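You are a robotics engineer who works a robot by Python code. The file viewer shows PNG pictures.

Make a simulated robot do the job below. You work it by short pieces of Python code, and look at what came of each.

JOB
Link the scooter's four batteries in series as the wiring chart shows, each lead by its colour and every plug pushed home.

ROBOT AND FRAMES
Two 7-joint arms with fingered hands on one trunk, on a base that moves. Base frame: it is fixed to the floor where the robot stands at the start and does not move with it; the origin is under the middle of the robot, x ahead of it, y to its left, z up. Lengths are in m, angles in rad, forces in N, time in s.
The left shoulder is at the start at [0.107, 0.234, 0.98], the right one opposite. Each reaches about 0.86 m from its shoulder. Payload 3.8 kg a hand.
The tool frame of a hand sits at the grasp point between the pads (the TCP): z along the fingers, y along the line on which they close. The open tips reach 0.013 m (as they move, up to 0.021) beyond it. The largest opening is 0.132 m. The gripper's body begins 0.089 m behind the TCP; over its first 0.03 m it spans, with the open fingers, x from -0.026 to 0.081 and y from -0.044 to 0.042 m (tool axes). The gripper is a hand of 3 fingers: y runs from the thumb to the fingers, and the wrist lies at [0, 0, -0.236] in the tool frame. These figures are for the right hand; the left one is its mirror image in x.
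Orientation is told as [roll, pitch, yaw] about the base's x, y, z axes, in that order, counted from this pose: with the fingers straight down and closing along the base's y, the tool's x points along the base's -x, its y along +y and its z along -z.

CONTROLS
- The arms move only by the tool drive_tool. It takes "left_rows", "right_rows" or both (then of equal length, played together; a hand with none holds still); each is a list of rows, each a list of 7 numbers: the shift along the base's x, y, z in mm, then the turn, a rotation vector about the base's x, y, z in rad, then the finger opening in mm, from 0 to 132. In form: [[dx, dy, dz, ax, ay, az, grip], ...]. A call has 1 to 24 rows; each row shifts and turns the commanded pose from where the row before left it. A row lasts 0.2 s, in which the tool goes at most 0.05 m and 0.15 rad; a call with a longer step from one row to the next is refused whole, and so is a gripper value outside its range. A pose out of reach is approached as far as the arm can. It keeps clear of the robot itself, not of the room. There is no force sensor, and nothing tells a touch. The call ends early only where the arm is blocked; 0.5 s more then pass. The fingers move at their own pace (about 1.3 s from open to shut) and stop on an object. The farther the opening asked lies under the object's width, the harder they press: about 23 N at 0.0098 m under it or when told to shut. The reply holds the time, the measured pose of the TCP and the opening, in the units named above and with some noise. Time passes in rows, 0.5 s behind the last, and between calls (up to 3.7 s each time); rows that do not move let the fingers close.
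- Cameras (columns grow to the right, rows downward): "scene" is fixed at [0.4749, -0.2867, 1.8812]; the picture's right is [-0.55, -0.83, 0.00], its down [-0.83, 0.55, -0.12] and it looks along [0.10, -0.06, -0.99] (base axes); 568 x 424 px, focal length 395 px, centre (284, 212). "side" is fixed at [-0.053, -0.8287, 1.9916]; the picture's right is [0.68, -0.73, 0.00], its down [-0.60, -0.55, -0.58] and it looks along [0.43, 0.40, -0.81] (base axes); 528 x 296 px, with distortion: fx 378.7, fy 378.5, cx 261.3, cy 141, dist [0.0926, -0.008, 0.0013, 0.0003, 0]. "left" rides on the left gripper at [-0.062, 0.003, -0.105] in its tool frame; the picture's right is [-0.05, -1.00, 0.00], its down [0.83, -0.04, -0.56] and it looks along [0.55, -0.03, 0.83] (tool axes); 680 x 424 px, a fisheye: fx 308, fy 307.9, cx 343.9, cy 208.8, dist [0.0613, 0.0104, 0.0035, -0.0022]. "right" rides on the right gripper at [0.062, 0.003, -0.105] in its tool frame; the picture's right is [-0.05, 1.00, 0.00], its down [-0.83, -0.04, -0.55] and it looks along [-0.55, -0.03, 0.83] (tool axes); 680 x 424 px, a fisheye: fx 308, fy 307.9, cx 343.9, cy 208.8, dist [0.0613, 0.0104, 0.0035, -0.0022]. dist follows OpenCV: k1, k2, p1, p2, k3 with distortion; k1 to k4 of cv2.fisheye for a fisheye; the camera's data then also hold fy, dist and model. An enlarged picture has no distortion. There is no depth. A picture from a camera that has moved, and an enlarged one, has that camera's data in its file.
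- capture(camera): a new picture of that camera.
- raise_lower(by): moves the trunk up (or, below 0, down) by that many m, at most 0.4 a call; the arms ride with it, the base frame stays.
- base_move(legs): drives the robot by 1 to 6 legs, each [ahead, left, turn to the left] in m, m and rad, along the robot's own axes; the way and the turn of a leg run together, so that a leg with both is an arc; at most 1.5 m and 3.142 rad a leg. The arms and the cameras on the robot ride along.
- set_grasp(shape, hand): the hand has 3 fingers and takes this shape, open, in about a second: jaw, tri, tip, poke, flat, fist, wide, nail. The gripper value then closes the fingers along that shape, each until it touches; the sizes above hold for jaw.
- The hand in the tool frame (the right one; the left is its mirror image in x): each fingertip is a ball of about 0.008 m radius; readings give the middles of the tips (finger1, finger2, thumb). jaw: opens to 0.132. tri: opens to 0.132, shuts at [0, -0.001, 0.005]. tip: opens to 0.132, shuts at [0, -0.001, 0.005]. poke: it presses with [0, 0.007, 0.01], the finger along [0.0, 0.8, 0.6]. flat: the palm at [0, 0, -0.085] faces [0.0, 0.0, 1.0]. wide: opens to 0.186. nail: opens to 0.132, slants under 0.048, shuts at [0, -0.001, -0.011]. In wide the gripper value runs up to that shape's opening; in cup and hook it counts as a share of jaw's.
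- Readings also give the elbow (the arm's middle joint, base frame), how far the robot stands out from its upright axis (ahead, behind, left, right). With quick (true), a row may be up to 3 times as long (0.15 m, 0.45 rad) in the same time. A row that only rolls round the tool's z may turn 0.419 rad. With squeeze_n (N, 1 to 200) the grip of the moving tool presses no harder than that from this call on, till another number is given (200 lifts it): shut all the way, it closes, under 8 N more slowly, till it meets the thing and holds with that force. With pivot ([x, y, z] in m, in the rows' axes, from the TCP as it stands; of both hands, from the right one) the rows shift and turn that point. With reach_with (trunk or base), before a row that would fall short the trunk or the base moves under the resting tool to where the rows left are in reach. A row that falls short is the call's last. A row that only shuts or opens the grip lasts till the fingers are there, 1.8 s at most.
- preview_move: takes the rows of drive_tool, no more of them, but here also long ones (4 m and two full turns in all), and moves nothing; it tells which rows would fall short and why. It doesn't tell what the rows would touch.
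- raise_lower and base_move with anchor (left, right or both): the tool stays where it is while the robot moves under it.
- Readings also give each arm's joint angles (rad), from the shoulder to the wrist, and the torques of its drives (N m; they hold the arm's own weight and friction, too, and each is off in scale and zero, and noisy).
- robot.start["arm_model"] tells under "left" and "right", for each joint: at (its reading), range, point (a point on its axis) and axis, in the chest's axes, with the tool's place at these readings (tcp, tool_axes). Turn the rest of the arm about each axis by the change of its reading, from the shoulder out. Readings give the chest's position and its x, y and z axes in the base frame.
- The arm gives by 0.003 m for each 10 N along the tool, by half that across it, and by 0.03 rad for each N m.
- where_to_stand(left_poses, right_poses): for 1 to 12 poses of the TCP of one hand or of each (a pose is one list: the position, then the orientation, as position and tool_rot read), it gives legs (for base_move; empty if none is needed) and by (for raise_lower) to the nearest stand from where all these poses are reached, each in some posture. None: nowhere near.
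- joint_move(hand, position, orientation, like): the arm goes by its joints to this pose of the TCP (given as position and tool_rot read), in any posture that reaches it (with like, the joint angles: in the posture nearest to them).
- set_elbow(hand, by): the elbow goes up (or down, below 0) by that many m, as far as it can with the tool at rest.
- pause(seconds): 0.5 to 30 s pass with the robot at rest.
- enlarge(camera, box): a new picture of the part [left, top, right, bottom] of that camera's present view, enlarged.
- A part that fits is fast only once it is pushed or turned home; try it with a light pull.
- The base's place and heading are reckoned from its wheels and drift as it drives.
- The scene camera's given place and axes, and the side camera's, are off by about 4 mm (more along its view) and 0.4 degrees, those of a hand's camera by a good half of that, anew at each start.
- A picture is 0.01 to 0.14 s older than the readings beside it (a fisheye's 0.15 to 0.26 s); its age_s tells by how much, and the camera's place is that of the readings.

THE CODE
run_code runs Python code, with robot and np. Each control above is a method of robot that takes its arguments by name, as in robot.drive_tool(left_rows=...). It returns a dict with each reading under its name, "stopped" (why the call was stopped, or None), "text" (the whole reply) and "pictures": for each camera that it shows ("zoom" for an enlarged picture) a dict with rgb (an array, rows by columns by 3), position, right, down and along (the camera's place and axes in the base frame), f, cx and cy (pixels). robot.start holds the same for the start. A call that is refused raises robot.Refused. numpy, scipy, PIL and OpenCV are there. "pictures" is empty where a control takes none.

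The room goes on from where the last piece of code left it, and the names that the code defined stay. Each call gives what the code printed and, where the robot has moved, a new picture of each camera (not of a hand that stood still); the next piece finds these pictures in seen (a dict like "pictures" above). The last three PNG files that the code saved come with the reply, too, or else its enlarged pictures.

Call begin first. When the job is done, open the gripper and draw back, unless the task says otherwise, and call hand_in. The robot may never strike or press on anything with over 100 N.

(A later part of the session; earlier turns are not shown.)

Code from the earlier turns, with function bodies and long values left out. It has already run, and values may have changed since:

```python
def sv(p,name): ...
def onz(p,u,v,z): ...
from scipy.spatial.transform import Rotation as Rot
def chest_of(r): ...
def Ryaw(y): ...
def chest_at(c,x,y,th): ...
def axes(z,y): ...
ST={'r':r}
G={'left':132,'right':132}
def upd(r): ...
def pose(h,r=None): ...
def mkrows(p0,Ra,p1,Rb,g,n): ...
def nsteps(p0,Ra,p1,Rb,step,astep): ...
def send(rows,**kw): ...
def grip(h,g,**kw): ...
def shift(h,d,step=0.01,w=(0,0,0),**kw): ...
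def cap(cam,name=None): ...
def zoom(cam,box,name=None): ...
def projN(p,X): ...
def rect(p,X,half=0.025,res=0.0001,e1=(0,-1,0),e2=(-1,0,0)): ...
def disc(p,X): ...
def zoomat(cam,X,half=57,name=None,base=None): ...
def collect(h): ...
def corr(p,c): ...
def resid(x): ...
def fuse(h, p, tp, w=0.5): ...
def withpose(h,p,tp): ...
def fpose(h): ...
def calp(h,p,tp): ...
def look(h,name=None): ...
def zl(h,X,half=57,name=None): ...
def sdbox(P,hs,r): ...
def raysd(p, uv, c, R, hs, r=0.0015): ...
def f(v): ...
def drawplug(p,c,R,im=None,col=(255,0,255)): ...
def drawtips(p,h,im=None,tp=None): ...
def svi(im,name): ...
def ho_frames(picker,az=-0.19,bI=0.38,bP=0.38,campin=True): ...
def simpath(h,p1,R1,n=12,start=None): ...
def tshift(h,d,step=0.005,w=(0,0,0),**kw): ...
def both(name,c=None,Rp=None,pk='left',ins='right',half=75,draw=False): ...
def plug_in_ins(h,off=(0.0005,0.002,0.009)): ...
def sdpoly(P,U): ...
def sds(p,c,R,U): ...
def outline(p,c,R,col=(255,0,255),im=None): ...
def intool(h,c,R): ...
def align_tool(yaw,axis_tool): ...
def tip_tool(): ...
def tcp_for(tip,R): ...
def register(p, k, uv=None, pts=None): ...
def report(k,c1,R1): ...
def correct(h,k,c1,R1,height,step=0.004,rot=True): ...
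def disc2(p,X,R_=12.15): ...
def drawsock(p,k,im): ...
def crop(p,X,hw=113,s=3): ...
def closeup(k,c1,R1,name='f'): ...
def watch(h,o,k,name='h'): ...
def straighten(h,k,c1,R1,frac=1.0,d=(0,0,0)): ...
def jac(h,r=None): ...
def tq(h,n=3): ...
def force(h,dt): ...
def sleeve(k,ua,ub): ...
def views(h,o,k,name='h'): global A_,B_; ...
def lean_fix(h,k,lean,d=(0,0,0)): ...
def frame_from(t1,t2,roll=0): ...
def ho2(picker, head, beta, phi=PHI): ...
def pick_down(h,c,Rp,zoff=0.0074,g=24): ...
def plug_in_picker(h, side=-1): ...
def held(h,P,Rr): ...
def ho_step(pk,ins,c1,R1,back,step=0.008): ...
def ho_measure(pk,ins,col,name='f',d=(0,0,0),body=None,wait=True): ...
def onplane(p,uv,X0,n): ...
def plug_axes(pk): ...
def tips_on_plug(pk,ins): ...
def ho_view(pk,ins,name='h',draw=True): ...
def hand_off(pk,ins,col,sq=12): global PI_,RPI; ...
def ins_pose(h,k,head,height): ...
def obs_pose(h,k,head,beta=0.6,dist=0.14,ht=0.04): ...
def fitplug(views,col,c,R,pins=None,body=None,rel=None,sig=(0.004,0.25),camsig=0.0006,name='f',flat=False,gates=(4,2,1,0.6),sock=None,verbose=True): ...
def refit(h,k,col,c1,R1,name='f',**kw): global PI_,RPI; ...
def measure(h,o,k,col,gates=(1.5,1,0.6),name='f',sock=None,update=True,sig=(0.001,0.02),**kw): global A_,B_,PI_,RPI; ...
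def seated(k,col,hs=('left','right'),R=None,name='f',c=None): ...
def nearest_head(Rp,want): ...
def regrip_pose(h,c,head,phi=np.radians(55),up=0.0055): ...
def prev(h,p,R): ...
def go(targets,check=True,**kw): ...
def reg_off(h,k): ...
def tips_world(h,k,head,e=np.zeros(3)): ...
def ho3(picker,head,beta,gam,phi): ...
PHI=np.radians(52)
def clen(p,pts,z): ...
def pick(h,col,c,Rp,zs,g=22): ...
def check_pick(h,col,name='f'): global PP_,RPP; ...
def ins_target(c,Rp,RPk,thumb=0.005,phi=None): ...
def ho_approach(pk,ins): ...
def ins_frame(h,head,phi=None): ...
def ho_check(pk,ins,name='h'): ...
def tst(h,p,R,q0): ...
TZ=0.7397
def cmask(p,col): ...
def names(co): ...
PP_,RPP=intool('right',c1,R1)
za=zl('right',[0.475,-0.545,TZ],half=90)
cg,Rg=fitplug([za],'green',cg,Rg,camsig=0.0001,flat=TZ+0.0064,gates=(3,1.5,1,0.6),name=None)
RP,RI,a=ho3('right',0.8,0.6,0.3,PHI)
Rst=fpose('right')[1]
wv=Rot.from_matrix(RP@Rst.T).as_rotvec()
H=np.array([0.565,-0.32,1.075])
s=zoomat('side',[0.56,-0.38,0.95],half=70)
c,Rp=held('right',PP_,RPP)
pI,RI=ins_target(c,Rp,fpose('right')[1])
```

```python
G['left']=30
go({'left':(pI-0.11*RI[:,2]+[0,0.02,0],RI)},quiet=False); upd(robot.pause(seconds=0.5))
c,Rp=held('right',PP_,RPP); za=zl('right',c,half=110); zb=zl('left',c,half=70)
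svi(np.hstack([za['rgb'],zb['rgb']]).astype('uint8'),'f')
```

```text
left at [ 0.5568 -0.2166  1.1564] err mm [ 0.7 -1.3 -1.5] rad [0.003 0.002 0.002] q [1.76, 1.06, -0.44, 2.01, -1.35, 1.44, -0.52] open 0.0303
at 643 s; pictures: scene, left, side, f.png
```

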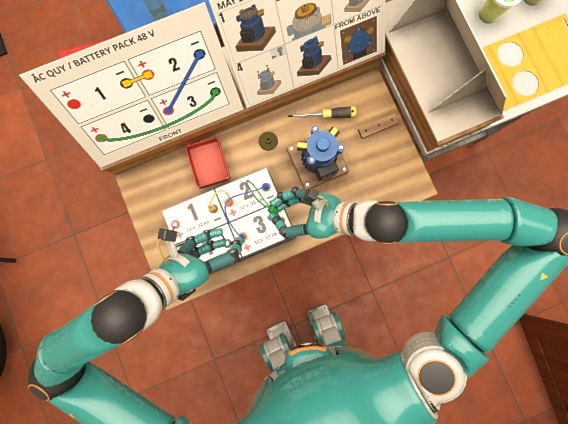

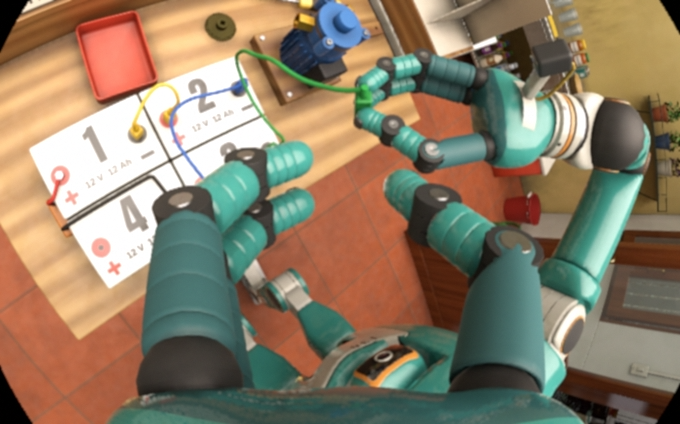

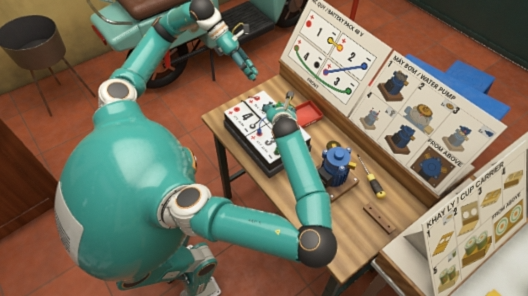

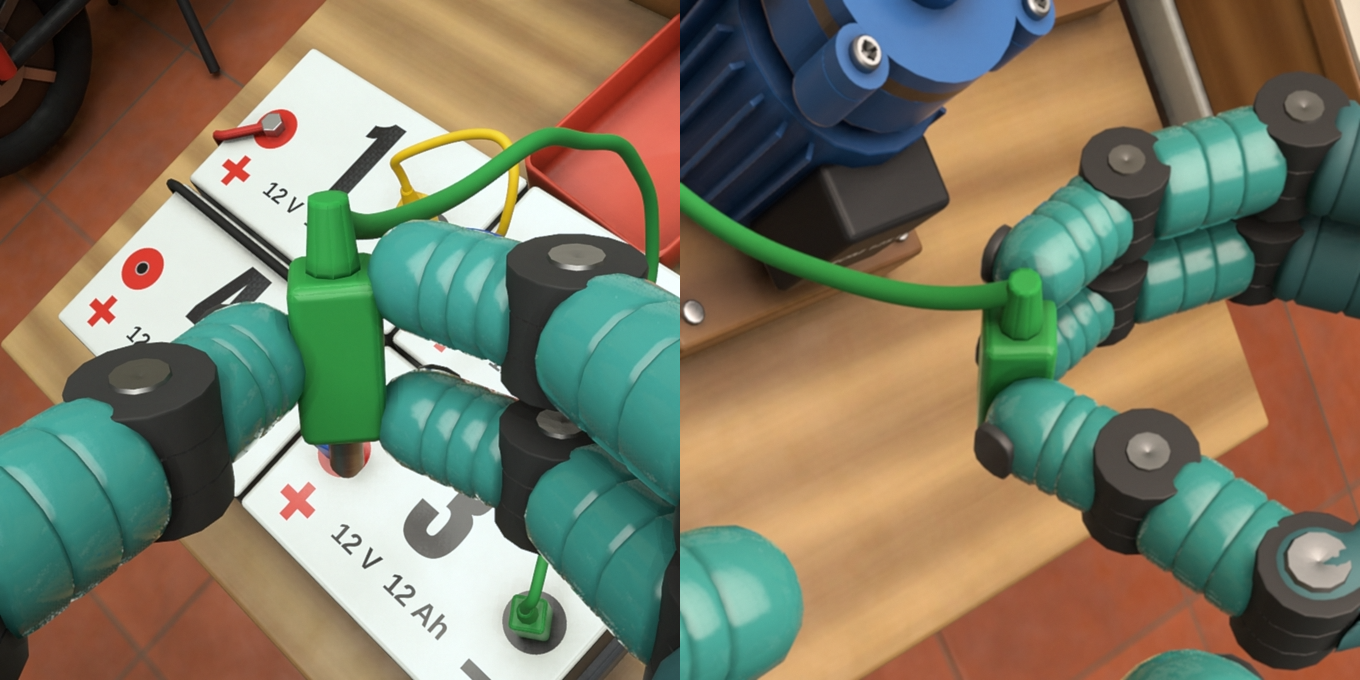

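```python
H2=np.array([0.595,-0.195,1.04]); dH=H2-H
pl=fpose('left')[0]+dH; pr=fpose('right')[0]+dH
print(prev('left',pl,RI)[:150],'|',prev('right',pr,RP)[:150])
go({'left':(pl,RI),'right':(pr,RP)},step=0.008,quiet=False); upd(robot.pause(seconds=1.0))
c,Rp=held('right',PP_,RPP); za=zl('right',c,half=110); zb=zl('left',c,half=70)
svi(np.hstack([za['rgb'],zb['rgb']]).astype('uint8'),'f')
c=zoomat('scene',[0.6,-0.25,0.95],half=80); sv(c,'c.png')
```

```text
every row is in reach | every row is in reach
left at [ 0.5868 -0.0905  1.1213] err mm [ 0.1  1.  -0.2] rad [-0.006  0.003  0.   ] q [1.34, 1.35, -0.12, 2.0, -1.14, 1.44, -0.88] open 0.0303
right at [ 0.5909 -0.2008  1.0436] err mm [-0.7 -1.3 -1.4] rad [ 0.004  0.    -0.006] q [2.09, 1.13, -1.32, 2.24, 1.12, -0.76, 2.79] open 0.0074
at 648 s; pictures: scene, right, left, side, f.png, c.png
```

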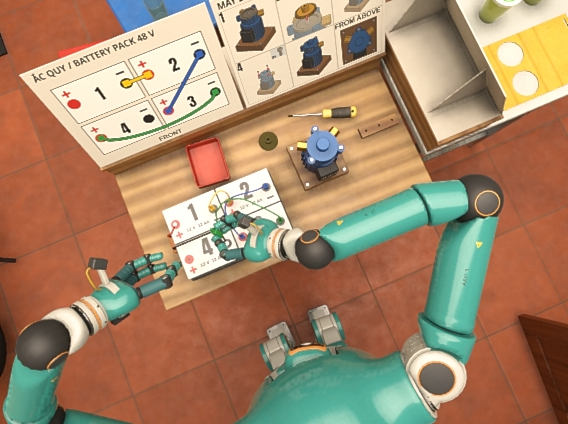

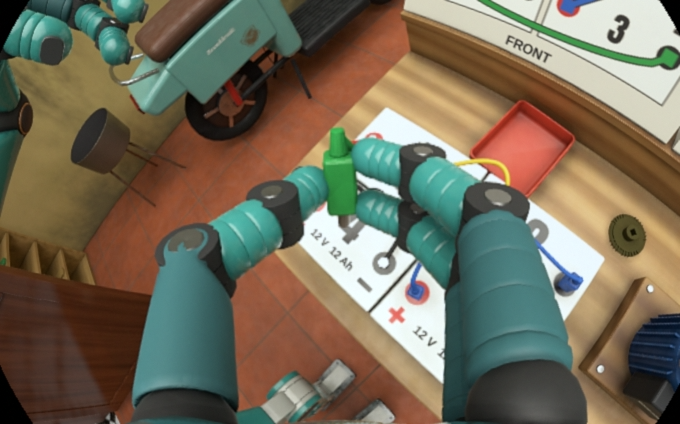

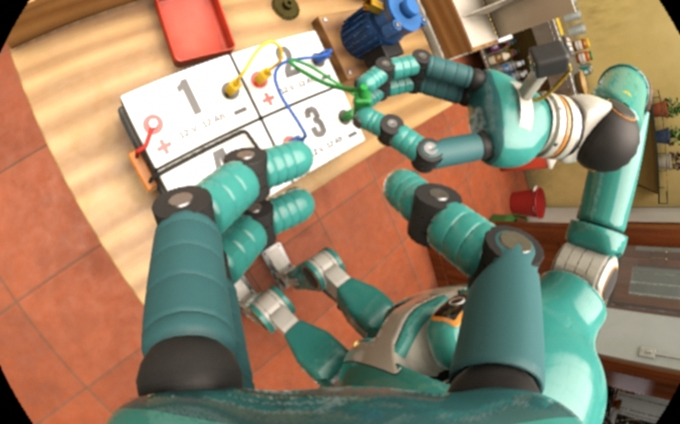

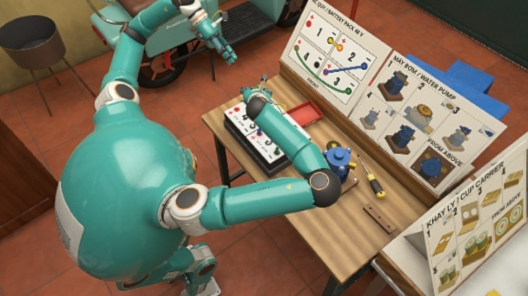

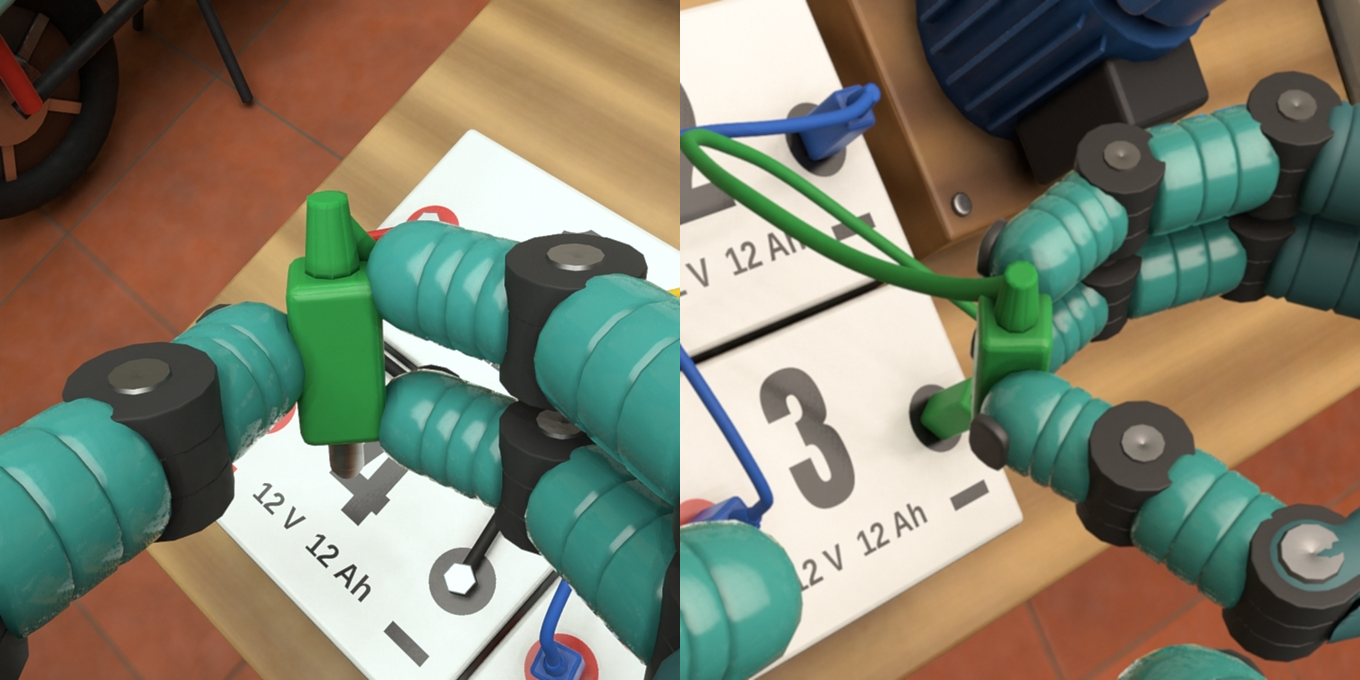

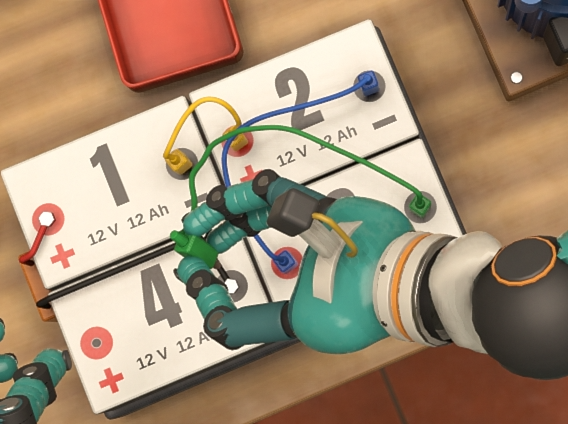

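```python
go({'right':(H-RP@PP_,RP)},step=0.012)
for P,fr in (((0.52,-0.43,1.04),0.7),((0.485,-0.51,1.0),0.3),((0.47,-0.56,0.96),0.0)):
    go({'right':(np.array(P),Rot.from_rotvec(wv*fr).as_matrix()@Rst)},step=0.012)
upd(robot.pause(seconds=1.0))
c,Rp=held('right',PP_,RPP); za=zl('right',c,half=130); sv(za,'r.png')
c=zoomat('scene',[0.54,-0.44,0.9],half=80); sv(c,'c.png')
s=zoomat('side',[0.54,-0.44,0.9],half=70); sv(s,'s.png')
```

```text
at 659 s; pictures: scene, right, side, r.png, c.png, s.png
```

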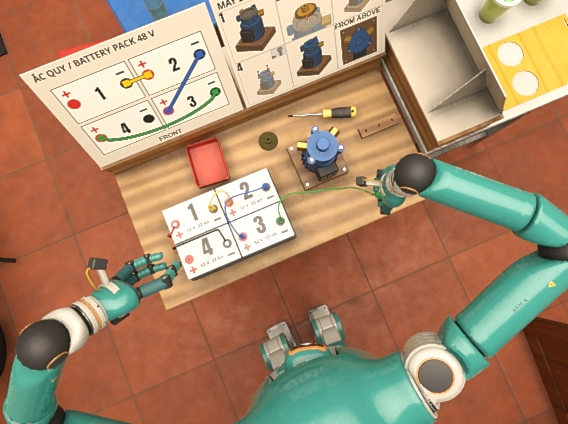

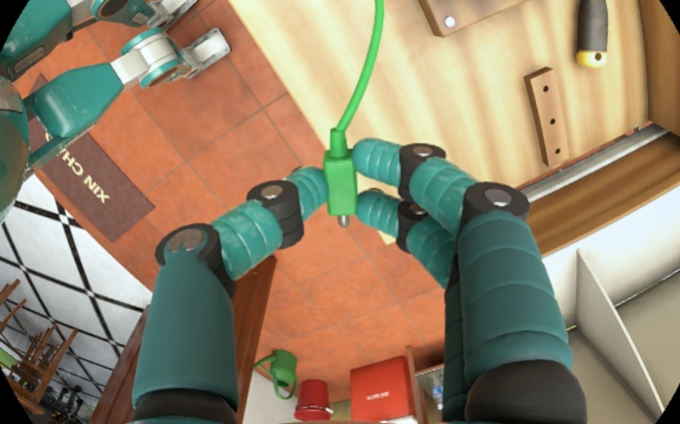

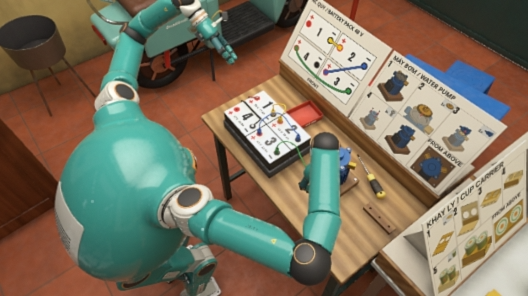

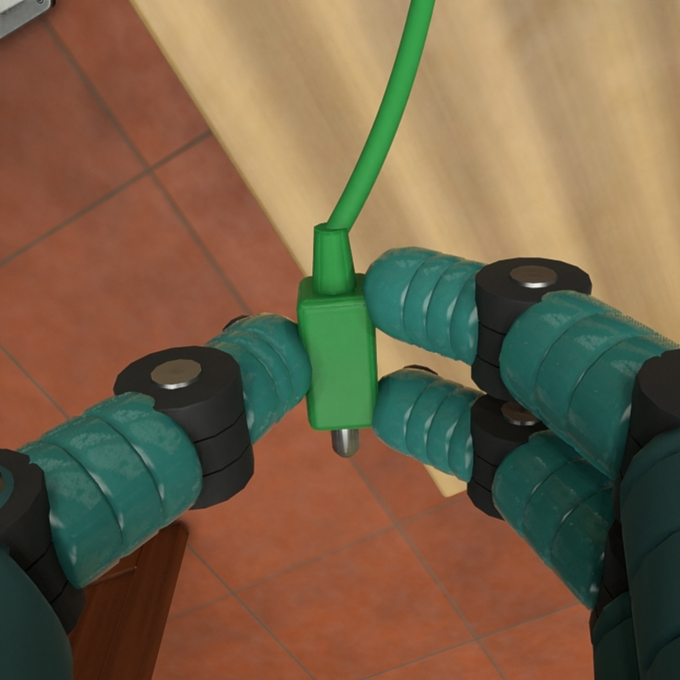

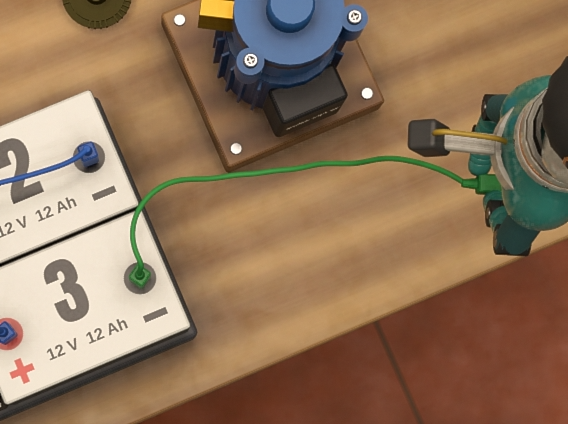

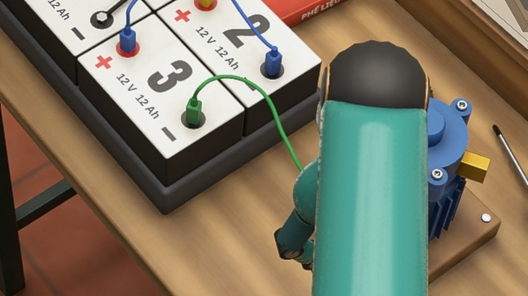

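```python
go({'right':([0.462,-0.595,0.95],None)},step=0.008); upd(robot.pause(seconds=0.5))
c,Rp=held('right',PP_,RPP); za=zl('right',c,half=130); sv(za,'r0.png')
RP,RI,a=ho3('right',0.8,0.75,0.3,PHI); H=np.array([0.495,-0.51,1.04])
go({'right':(H-RP@PP_,RP)},step=0.008,astep=0.06,quiet=False); upd(robot.pause(seconds=1.0))
c,Rp=held('right',PP_,RPP); za=zl('right',c,half=130); sv(za,'r.png')
pI,RI=ins_target(c,Rp,fpose('right')[1]); print(pI,RI,prev('left',pI-0.1*RI[:,2],RI)[:150],prev('left',pI,RI)[:150])
c=zoomat('scene',[0.54,-0.44,0.95],half=80); sv(c,'c.png')
```

```text
right at [ 0.4917 -0.5136  1.0464] err mm [-0.3  0.8  0.8] rad [-0.003 -0.007  0.   ] q [1.93, 2.1, -1.35, 2.19, 2.36, -0.85, 1.24] open 0.0074
[ 0.4979 -0.5036  1.0475] [[-0.8511  0.5234  0.0406]
 [ 0.2895  0.5325 -0.7954]
 [-0.4379 -0.6653 -0.6047]] every row is in reach every row is in reach
at 665 s; pictures: scene, right, side, r0.png, r.png, c.png
```

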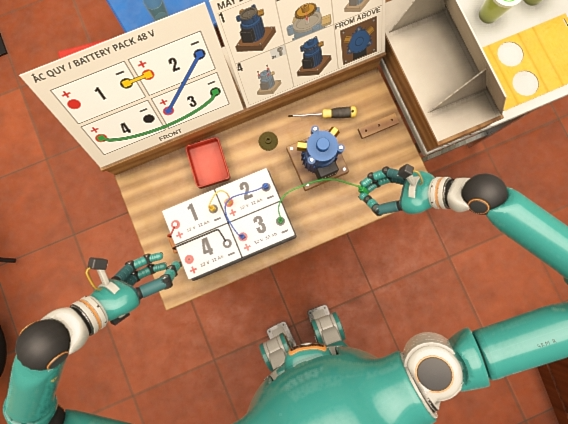

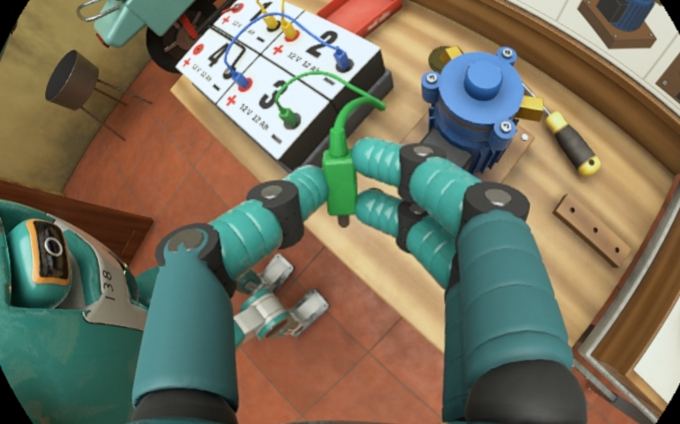

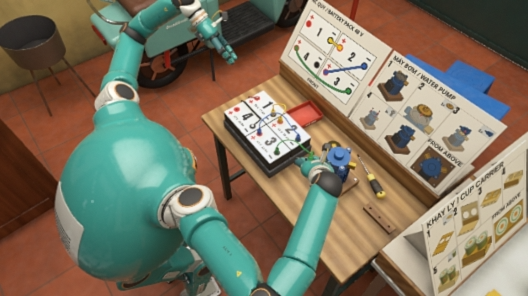

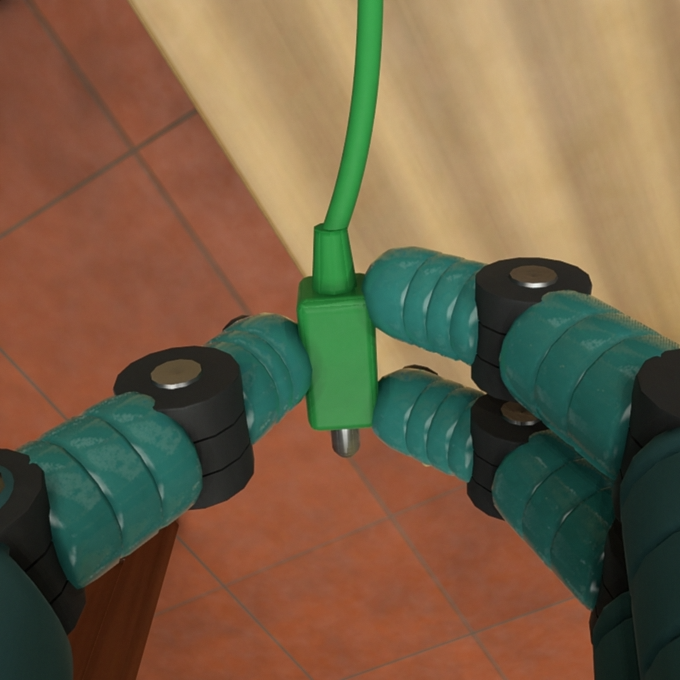

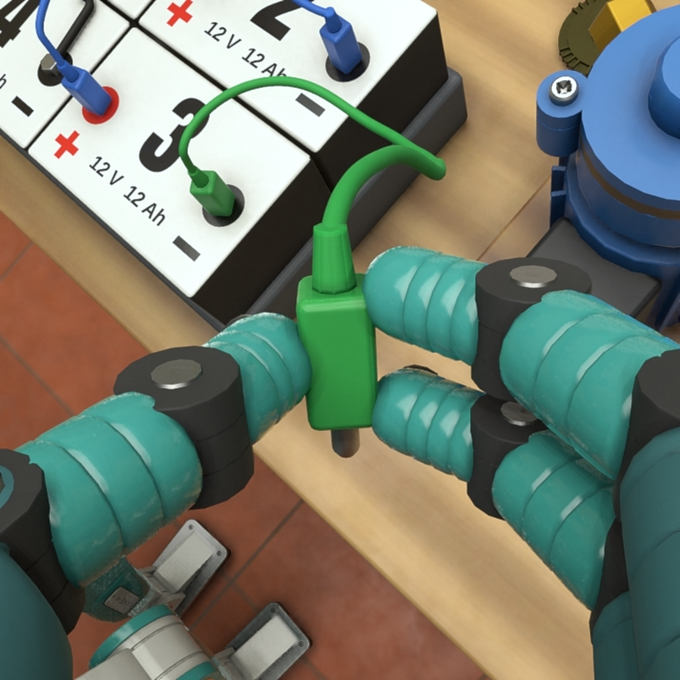

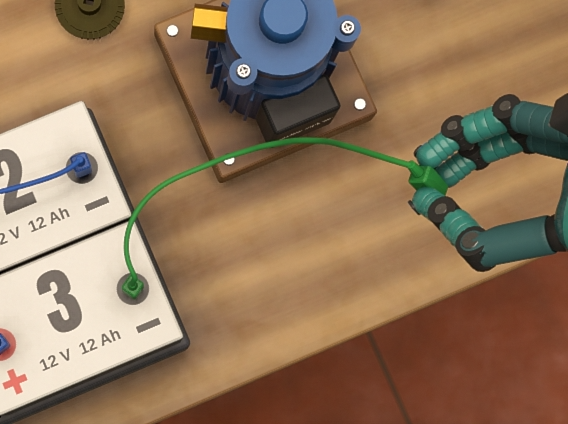

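```python
go({'left':(pI-0.11*RI[:,2]+[0,0.02,0.01],RI)},quiet=False)
go({'left':(pI-0.065*RI[:,2],RI)},step=0.012,quiet=False); upd(robot.pause(seconds=0.5))
c,Rp=held('right',PP_,RPP); za=zl('right',c,half=75); zb=zl('left',c,half=57)
c1,R1=fitplug([za,zb],'green',c,Rp,camsig=[0.0001,0.002],gates=(3,2,1,0.6),sig=(0.001,0.05)); print(intool('right',c1,R1))
```

```text
left at [ 0.4936 -0.3954  1.124 ] err mm [ 0.1  0.7 -0. ] rad [ 0.007 -0.004 -0.003] q [1.92, 0.64, -0.73, 1.95, -1.72, 1.24, -0.17] open 0.0303
left at [ 0.4959 -0.4522  1.0862] err mm [ 0.5 -0.3 -0.6] rad [-0.003 -0.    -0.003] q [1.9, 0.5, -0.83, 1.83, -1.85, 1.16, -0.18] open 0.0303
fit pts [167, 86] cost 16.0 sd mm [0.12 0.18 0.4 ] rad [0.008 0.005 0.003] cam shift [ 0.  -0.  -0.  -2.2  0.9 -0.2]
(array([-0.0005, -0.0008,  0.0075]), array([[-0.9989,  0.0128,  0.0459],
       [ 0.0127,  0.9999, -0.003 ],
       [-0.0459, -0.0025, -0.9989]]))
at 670 s; pictures: scene, left, side, f.png
```

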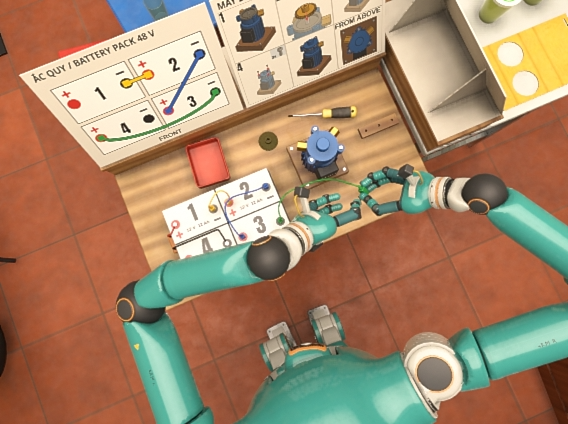

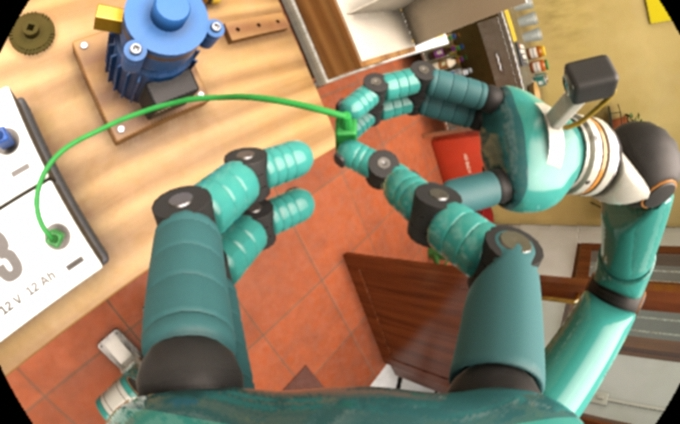

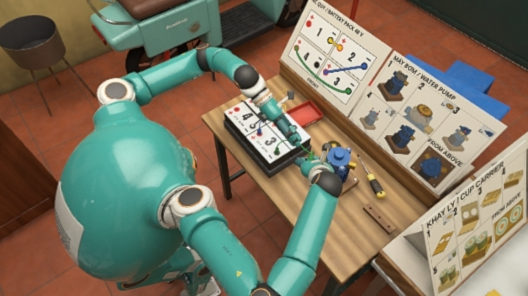

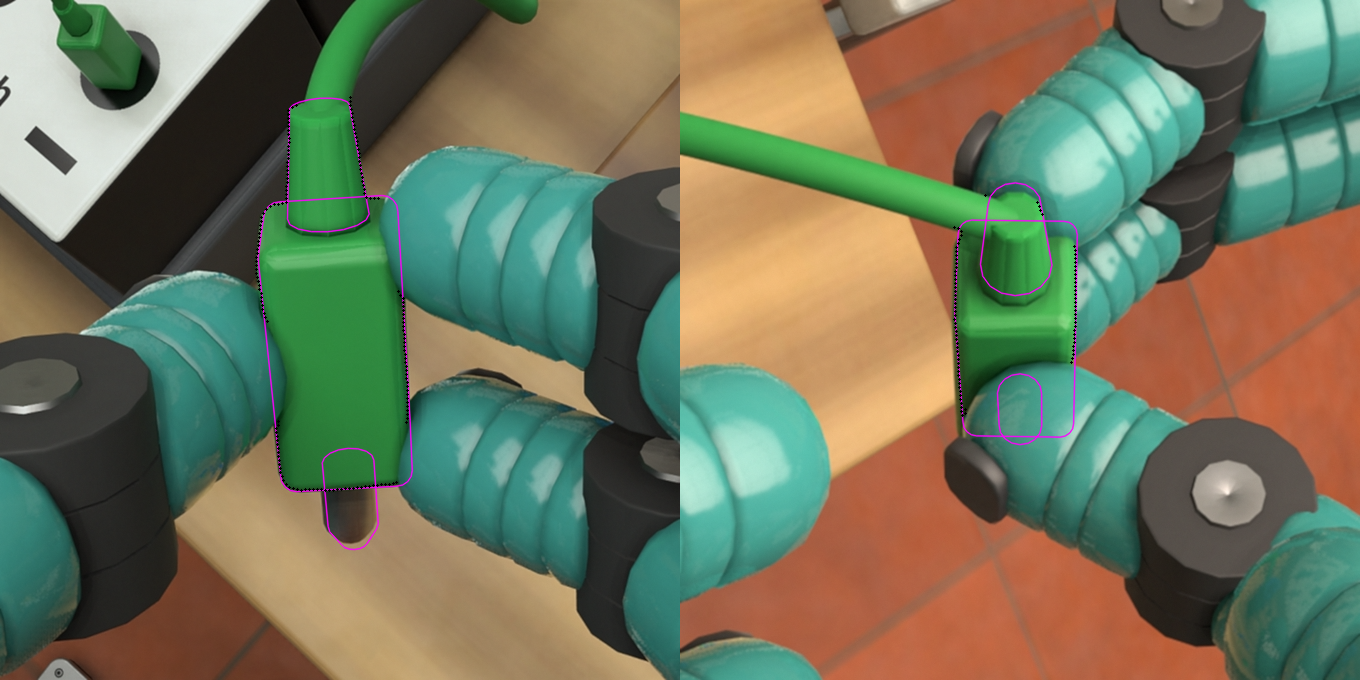

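```python
PP_,RPP=intool('right',c1,R1)
tshift('left',[0,0,-0.07],step=0.015)
RP,RI,a=ho3('right',0.85,1.2,0.25,PHI); H=np.array([0.485,-0.53,1.02])
go({'right':(H-RP@PP_,RP)},step=0.008,astep=0.06,quiet=False); upd(robot.pause(seconds=0.5))
c,Rp=held('right',PP_,RPP); pI,RI=ins_target(c,Rp,fpose('right')[1]); print(pI,RI,prev('left',pI-0.1*RI[:,2],RI)[:150],prev('left',pI,RI)[:150])
go({'left':(pI-0.12*RI[:,2]+[0,0,0.02],RI)},quiet=False)
za=zl('right',c,half=110); zb=zl('left',c,half=57)
svi(np.hstack([za['rgb'],zb['rgb']]).astype('uint8'),'f')
```

```text
right at [ 0.4837 -0.531   1.0286] err mm [-0.3  1.5  1.5] rad [ 0.007  0.004 -0.005] q [1.96, 1.86, -1.2, 2.06, 2.09, -1.35, 1.49] open 0.0074
[ 0.4885 -0.5206  1.0245] [[-0.9789  0.2025 -0.0279]
 [ 0.0795  0.2515 -0.9646]
 [-0.1883 -0.9464 -0.2623]] every row is in reach every row is in reach
left at [ 0.4923 -0.4021  1.078 ] err mm [0.4 2.8 2. ] rad [0.    0.004 0.004] q [1.48, 0.61, -0.66, 2.13, -2.01, 0.87, 0.06] open 0.0303
at 676 s; pictures: scene, right, left, side, f.png
```

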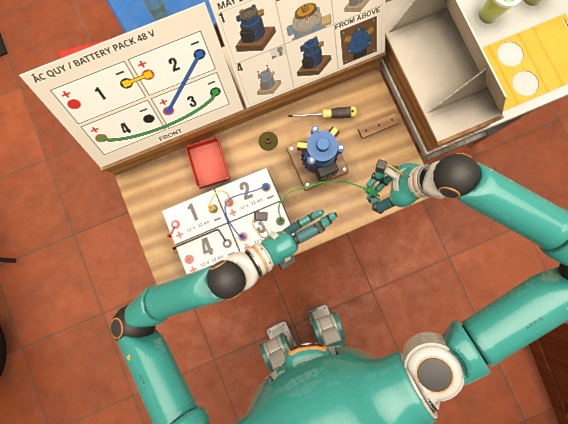

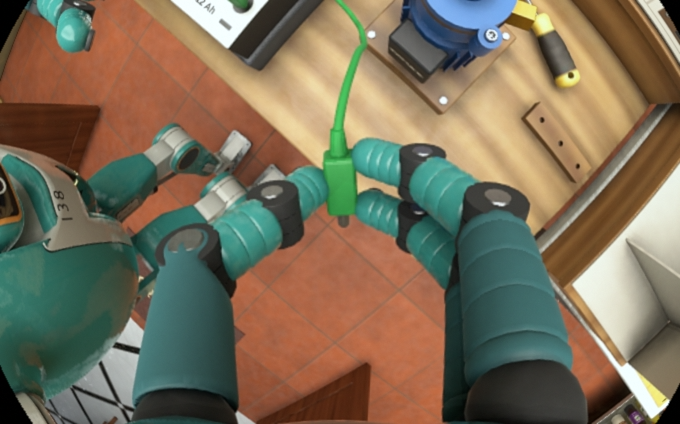

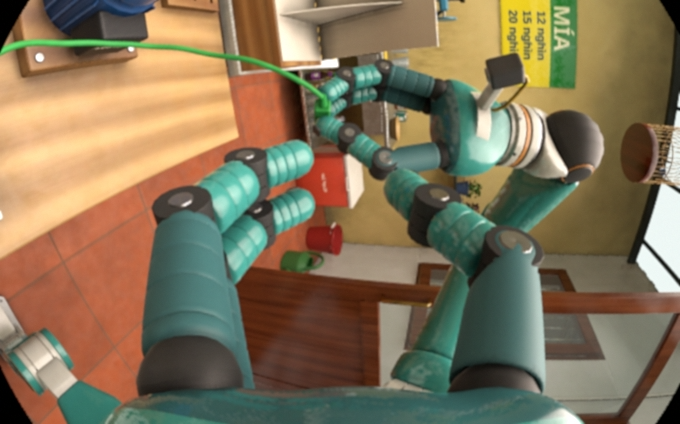

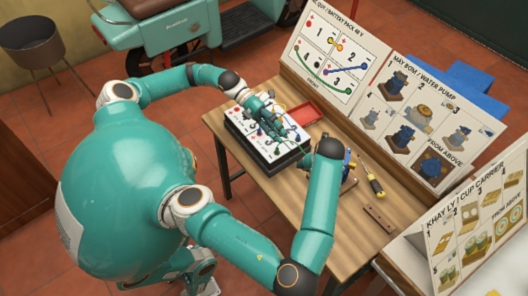

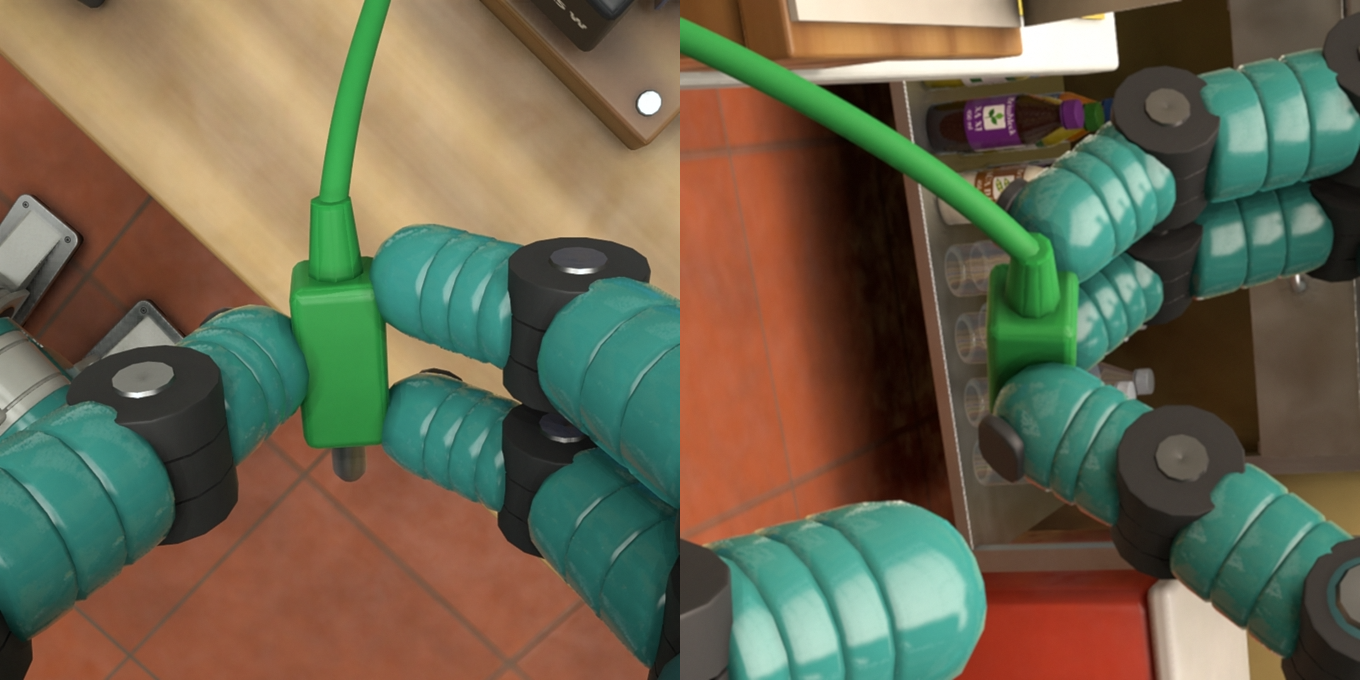

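```python
go({'left':(pI-0.06*RI[:,2],RI)},step=0.012,quiet=False); upd(robot.pause(seconds=0.5))
c,Rp=held('right',PP_,RPP); za=zl('right',c,half=75); zb=zl('left',c,half=57)
c1,R1=fitplug([za,zb],'green',c,Rp,camsig=[0.0001,0.002],gates=(3,2,1,0.6),sig=(0.001,0.05)); print(intool('right',c1,R1))
PP_,RPP=intool('right',c1,R1)
ho_approach('right','left')
ho_check('right','left')
```

```text
left at [ 0.4887 -0.4624  1.0377] err mm [-1.5  0.3 -2.6] rad [0.    0.004 0.004] q [1.48, 0.44, -0.77, 1.97, -2.15, 0.82, 0.04] open 0.0303
fit pts [167, 97] cost 12.6 sd mm [0.13 0.11 0.35] rad [0.007 0.005 0.003] cam shift [ 0.  -0.   0.  -0.5  0.4 -0.3]
(array([-0.0011, -0.0008,  0.0083]), array([[-0.9989,  0.0118,  0.045 ],
       [ 0.0113,  0.9999, -0.0124],
       [-0.0452, -0.0119, -0.9989]]))
tips a,u,w [[-15.3, -7.9, 20.7], [3.3, 6.9, 20.8], [-6.3, -0.7, -20.1]]
at 682 s; pictures: scene, left, side, f.png, h.png
```

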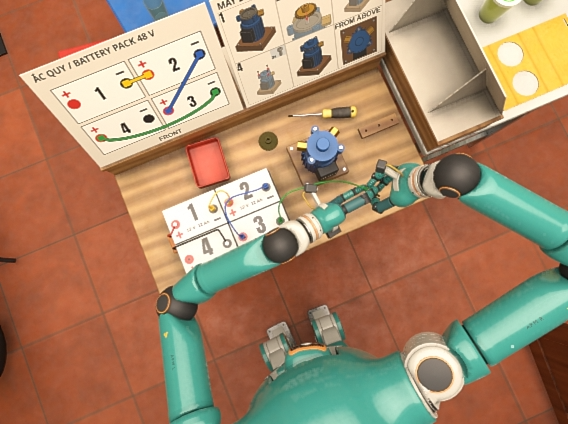

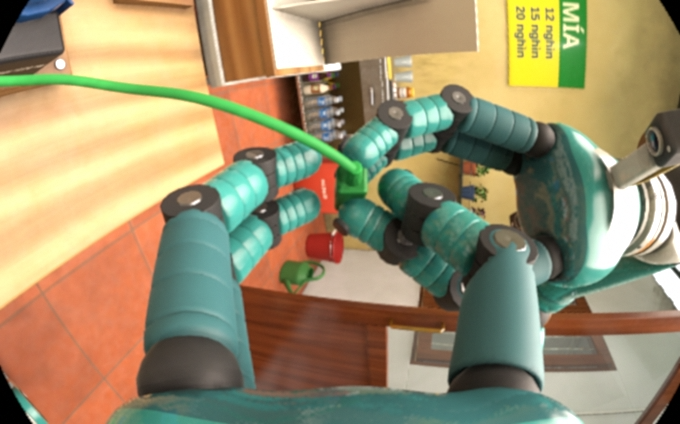

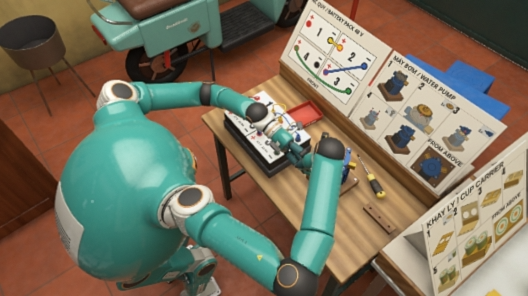

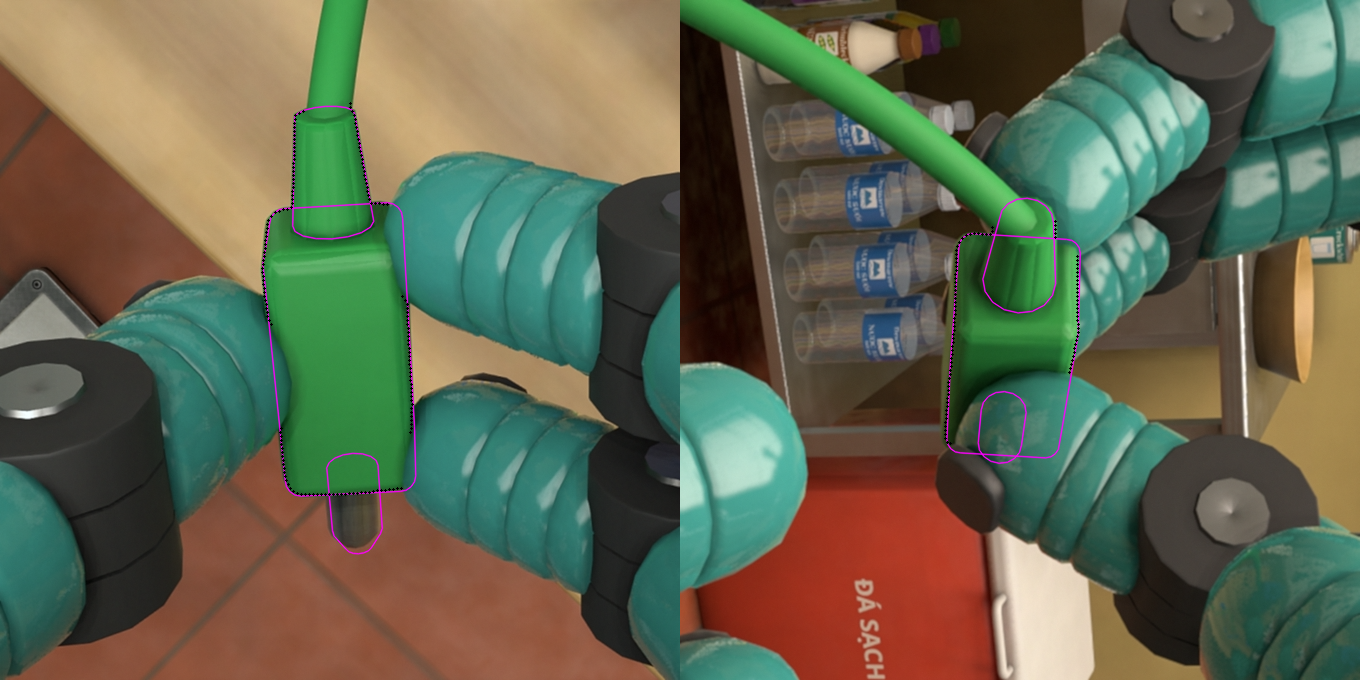

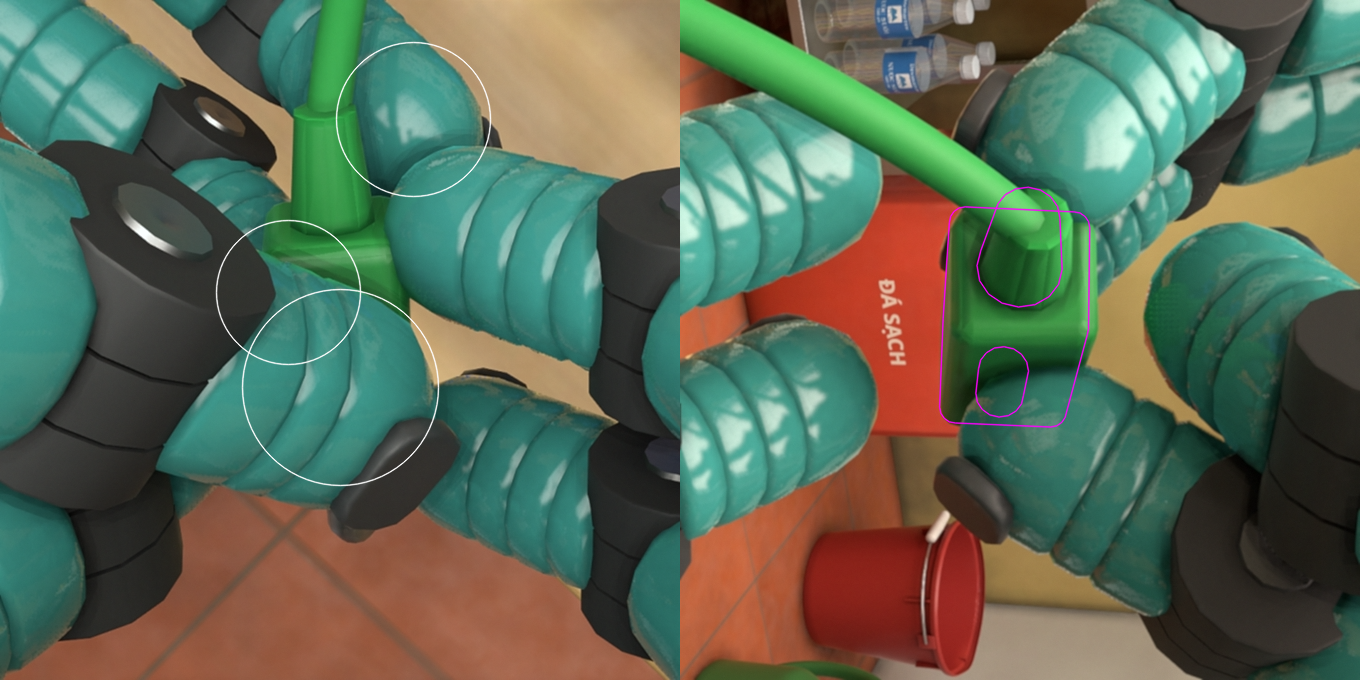

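```python
c,a,u,w=plug_axes('right')
shift('left',0.0002*u+0.0014*a-0.0004*w,step=0.002); upd(robot.pause(seconds=0.5))
tips_on_plug('right','left'); ho_check('right','left','h0')
r=grip('left',0,squeeze_n=6); r=upd(robot.pause(seconds=0.5)); print(r['left_opening'],r['left_fingertips'],r['right_opening'],r['right_fingertips'])
tips_on_plug('right','left'); ho_check('right','left')
```

```text
tips a,u,w [[-13.8, -6.4, 20.3], [4.8, 8.3, 20.4], [-4.9, 0.8, -20.5]]
0.0078 [[-0.0123, 0.0118, 0.0049], [0.0122, 0.0127, 0.0057], [0.0002, -0.0141, 0.0044]] 0.0074 [[0.0122, 0.012, 0.0048], [-0.0126, 0.0121, 0.0051], [0.0003, -0.0144, 0.0037]]
tips a,u,w [[-14.7, -7.9, 12.1], [5.1, 6.6, 12.9], [-5.2, 0.0, -13.9]]
at 684 s; pictures: scene, left, side, h0.png, h.png
```

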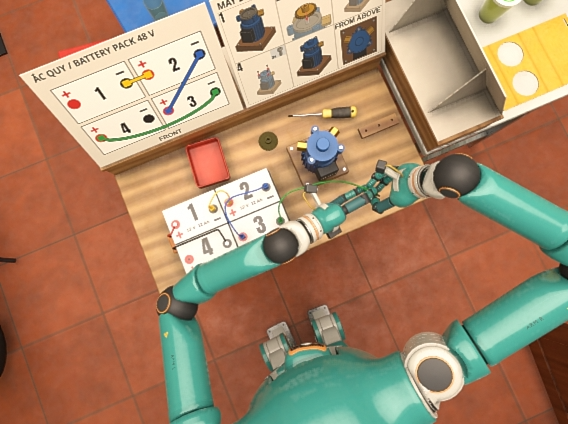

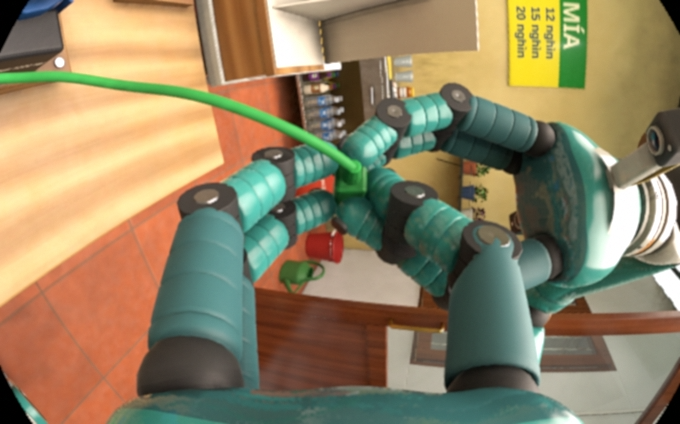

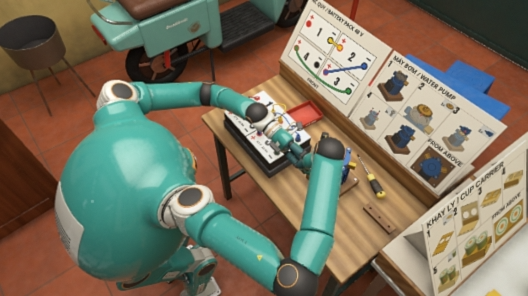

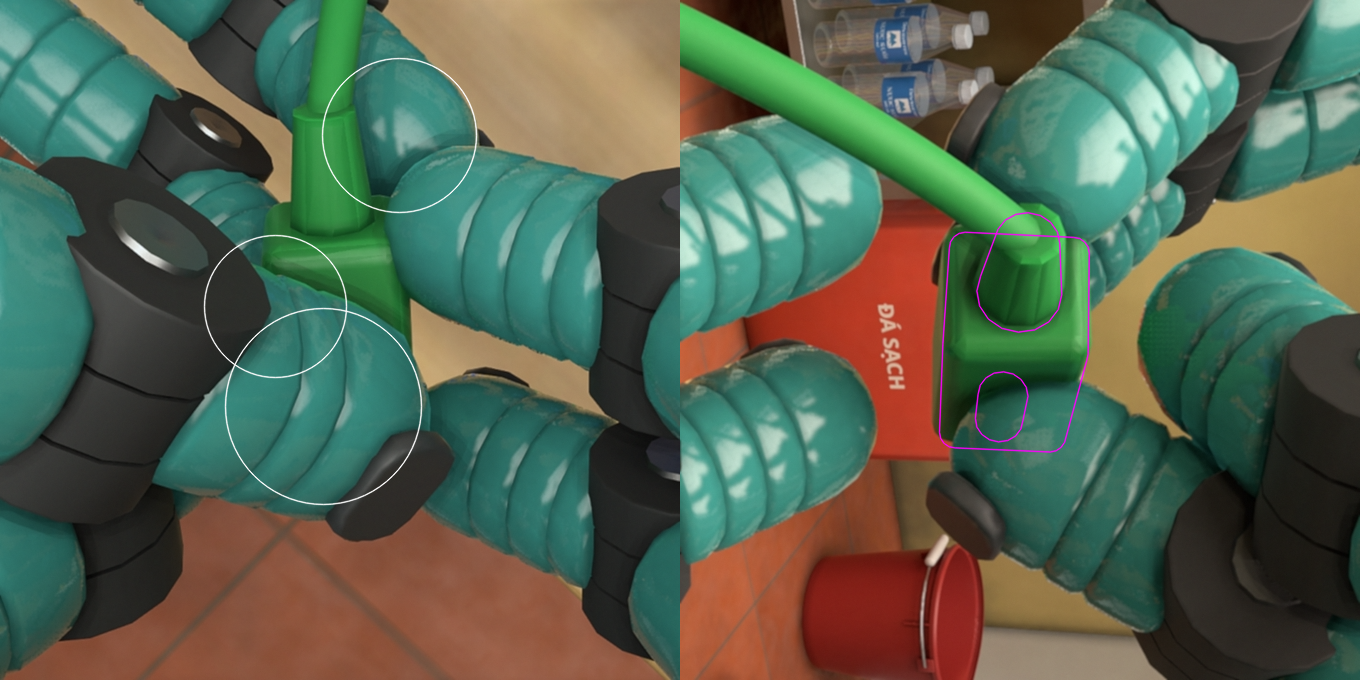

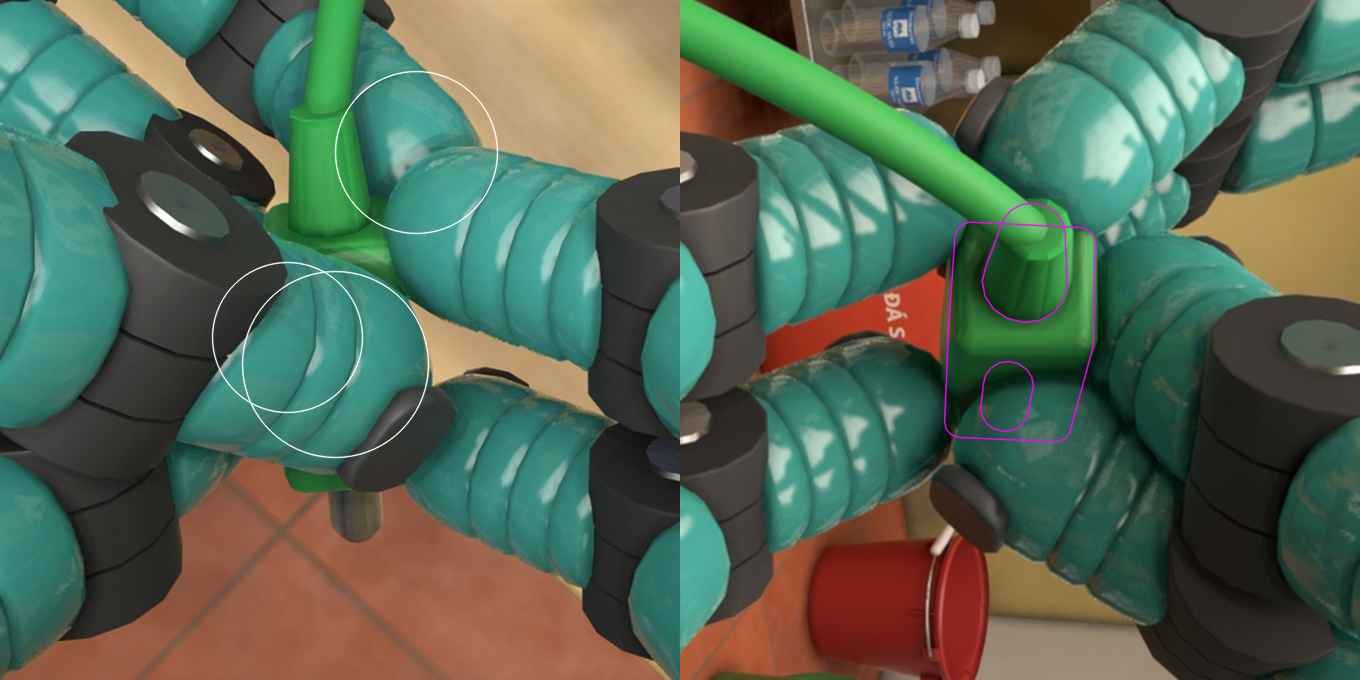

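```python
hand_off('right','left','green',sq=10)
```

```text
0.0065 [[-0.0127, 0.0121, 0.0057], [0.0119, 0.0119, 0.0042], [0.0005, -0.0134, 0.0049]]
0.0072 [[-0.0127, 0.0121, 0.0057], [0.0113, 0.0126, 0.0049], [0.0003, -0.0135, 0.0041]]
0.0071 [[-0.0127, 0.0121, 0.0057], [0.0113, 0.0126, 0.0049], [0.0003, -0.0135, 0.0041]]
fit pts [112, 112] cost 17.5 sd mm [0.43 0.58 0.23] rad [0.012 0.006 0.003] cam shift [ 0.4 -1.1  0.1 -0.   0.   0. ]
before [ 4.2465 -0.2106  7.8178] [0.786  0.0016 0.6182]
after [3.3769 0.2825 8.8866] [0.7805 0.0325 0.6244]
at 689 s; pictures: scene, right, side, f.png
```

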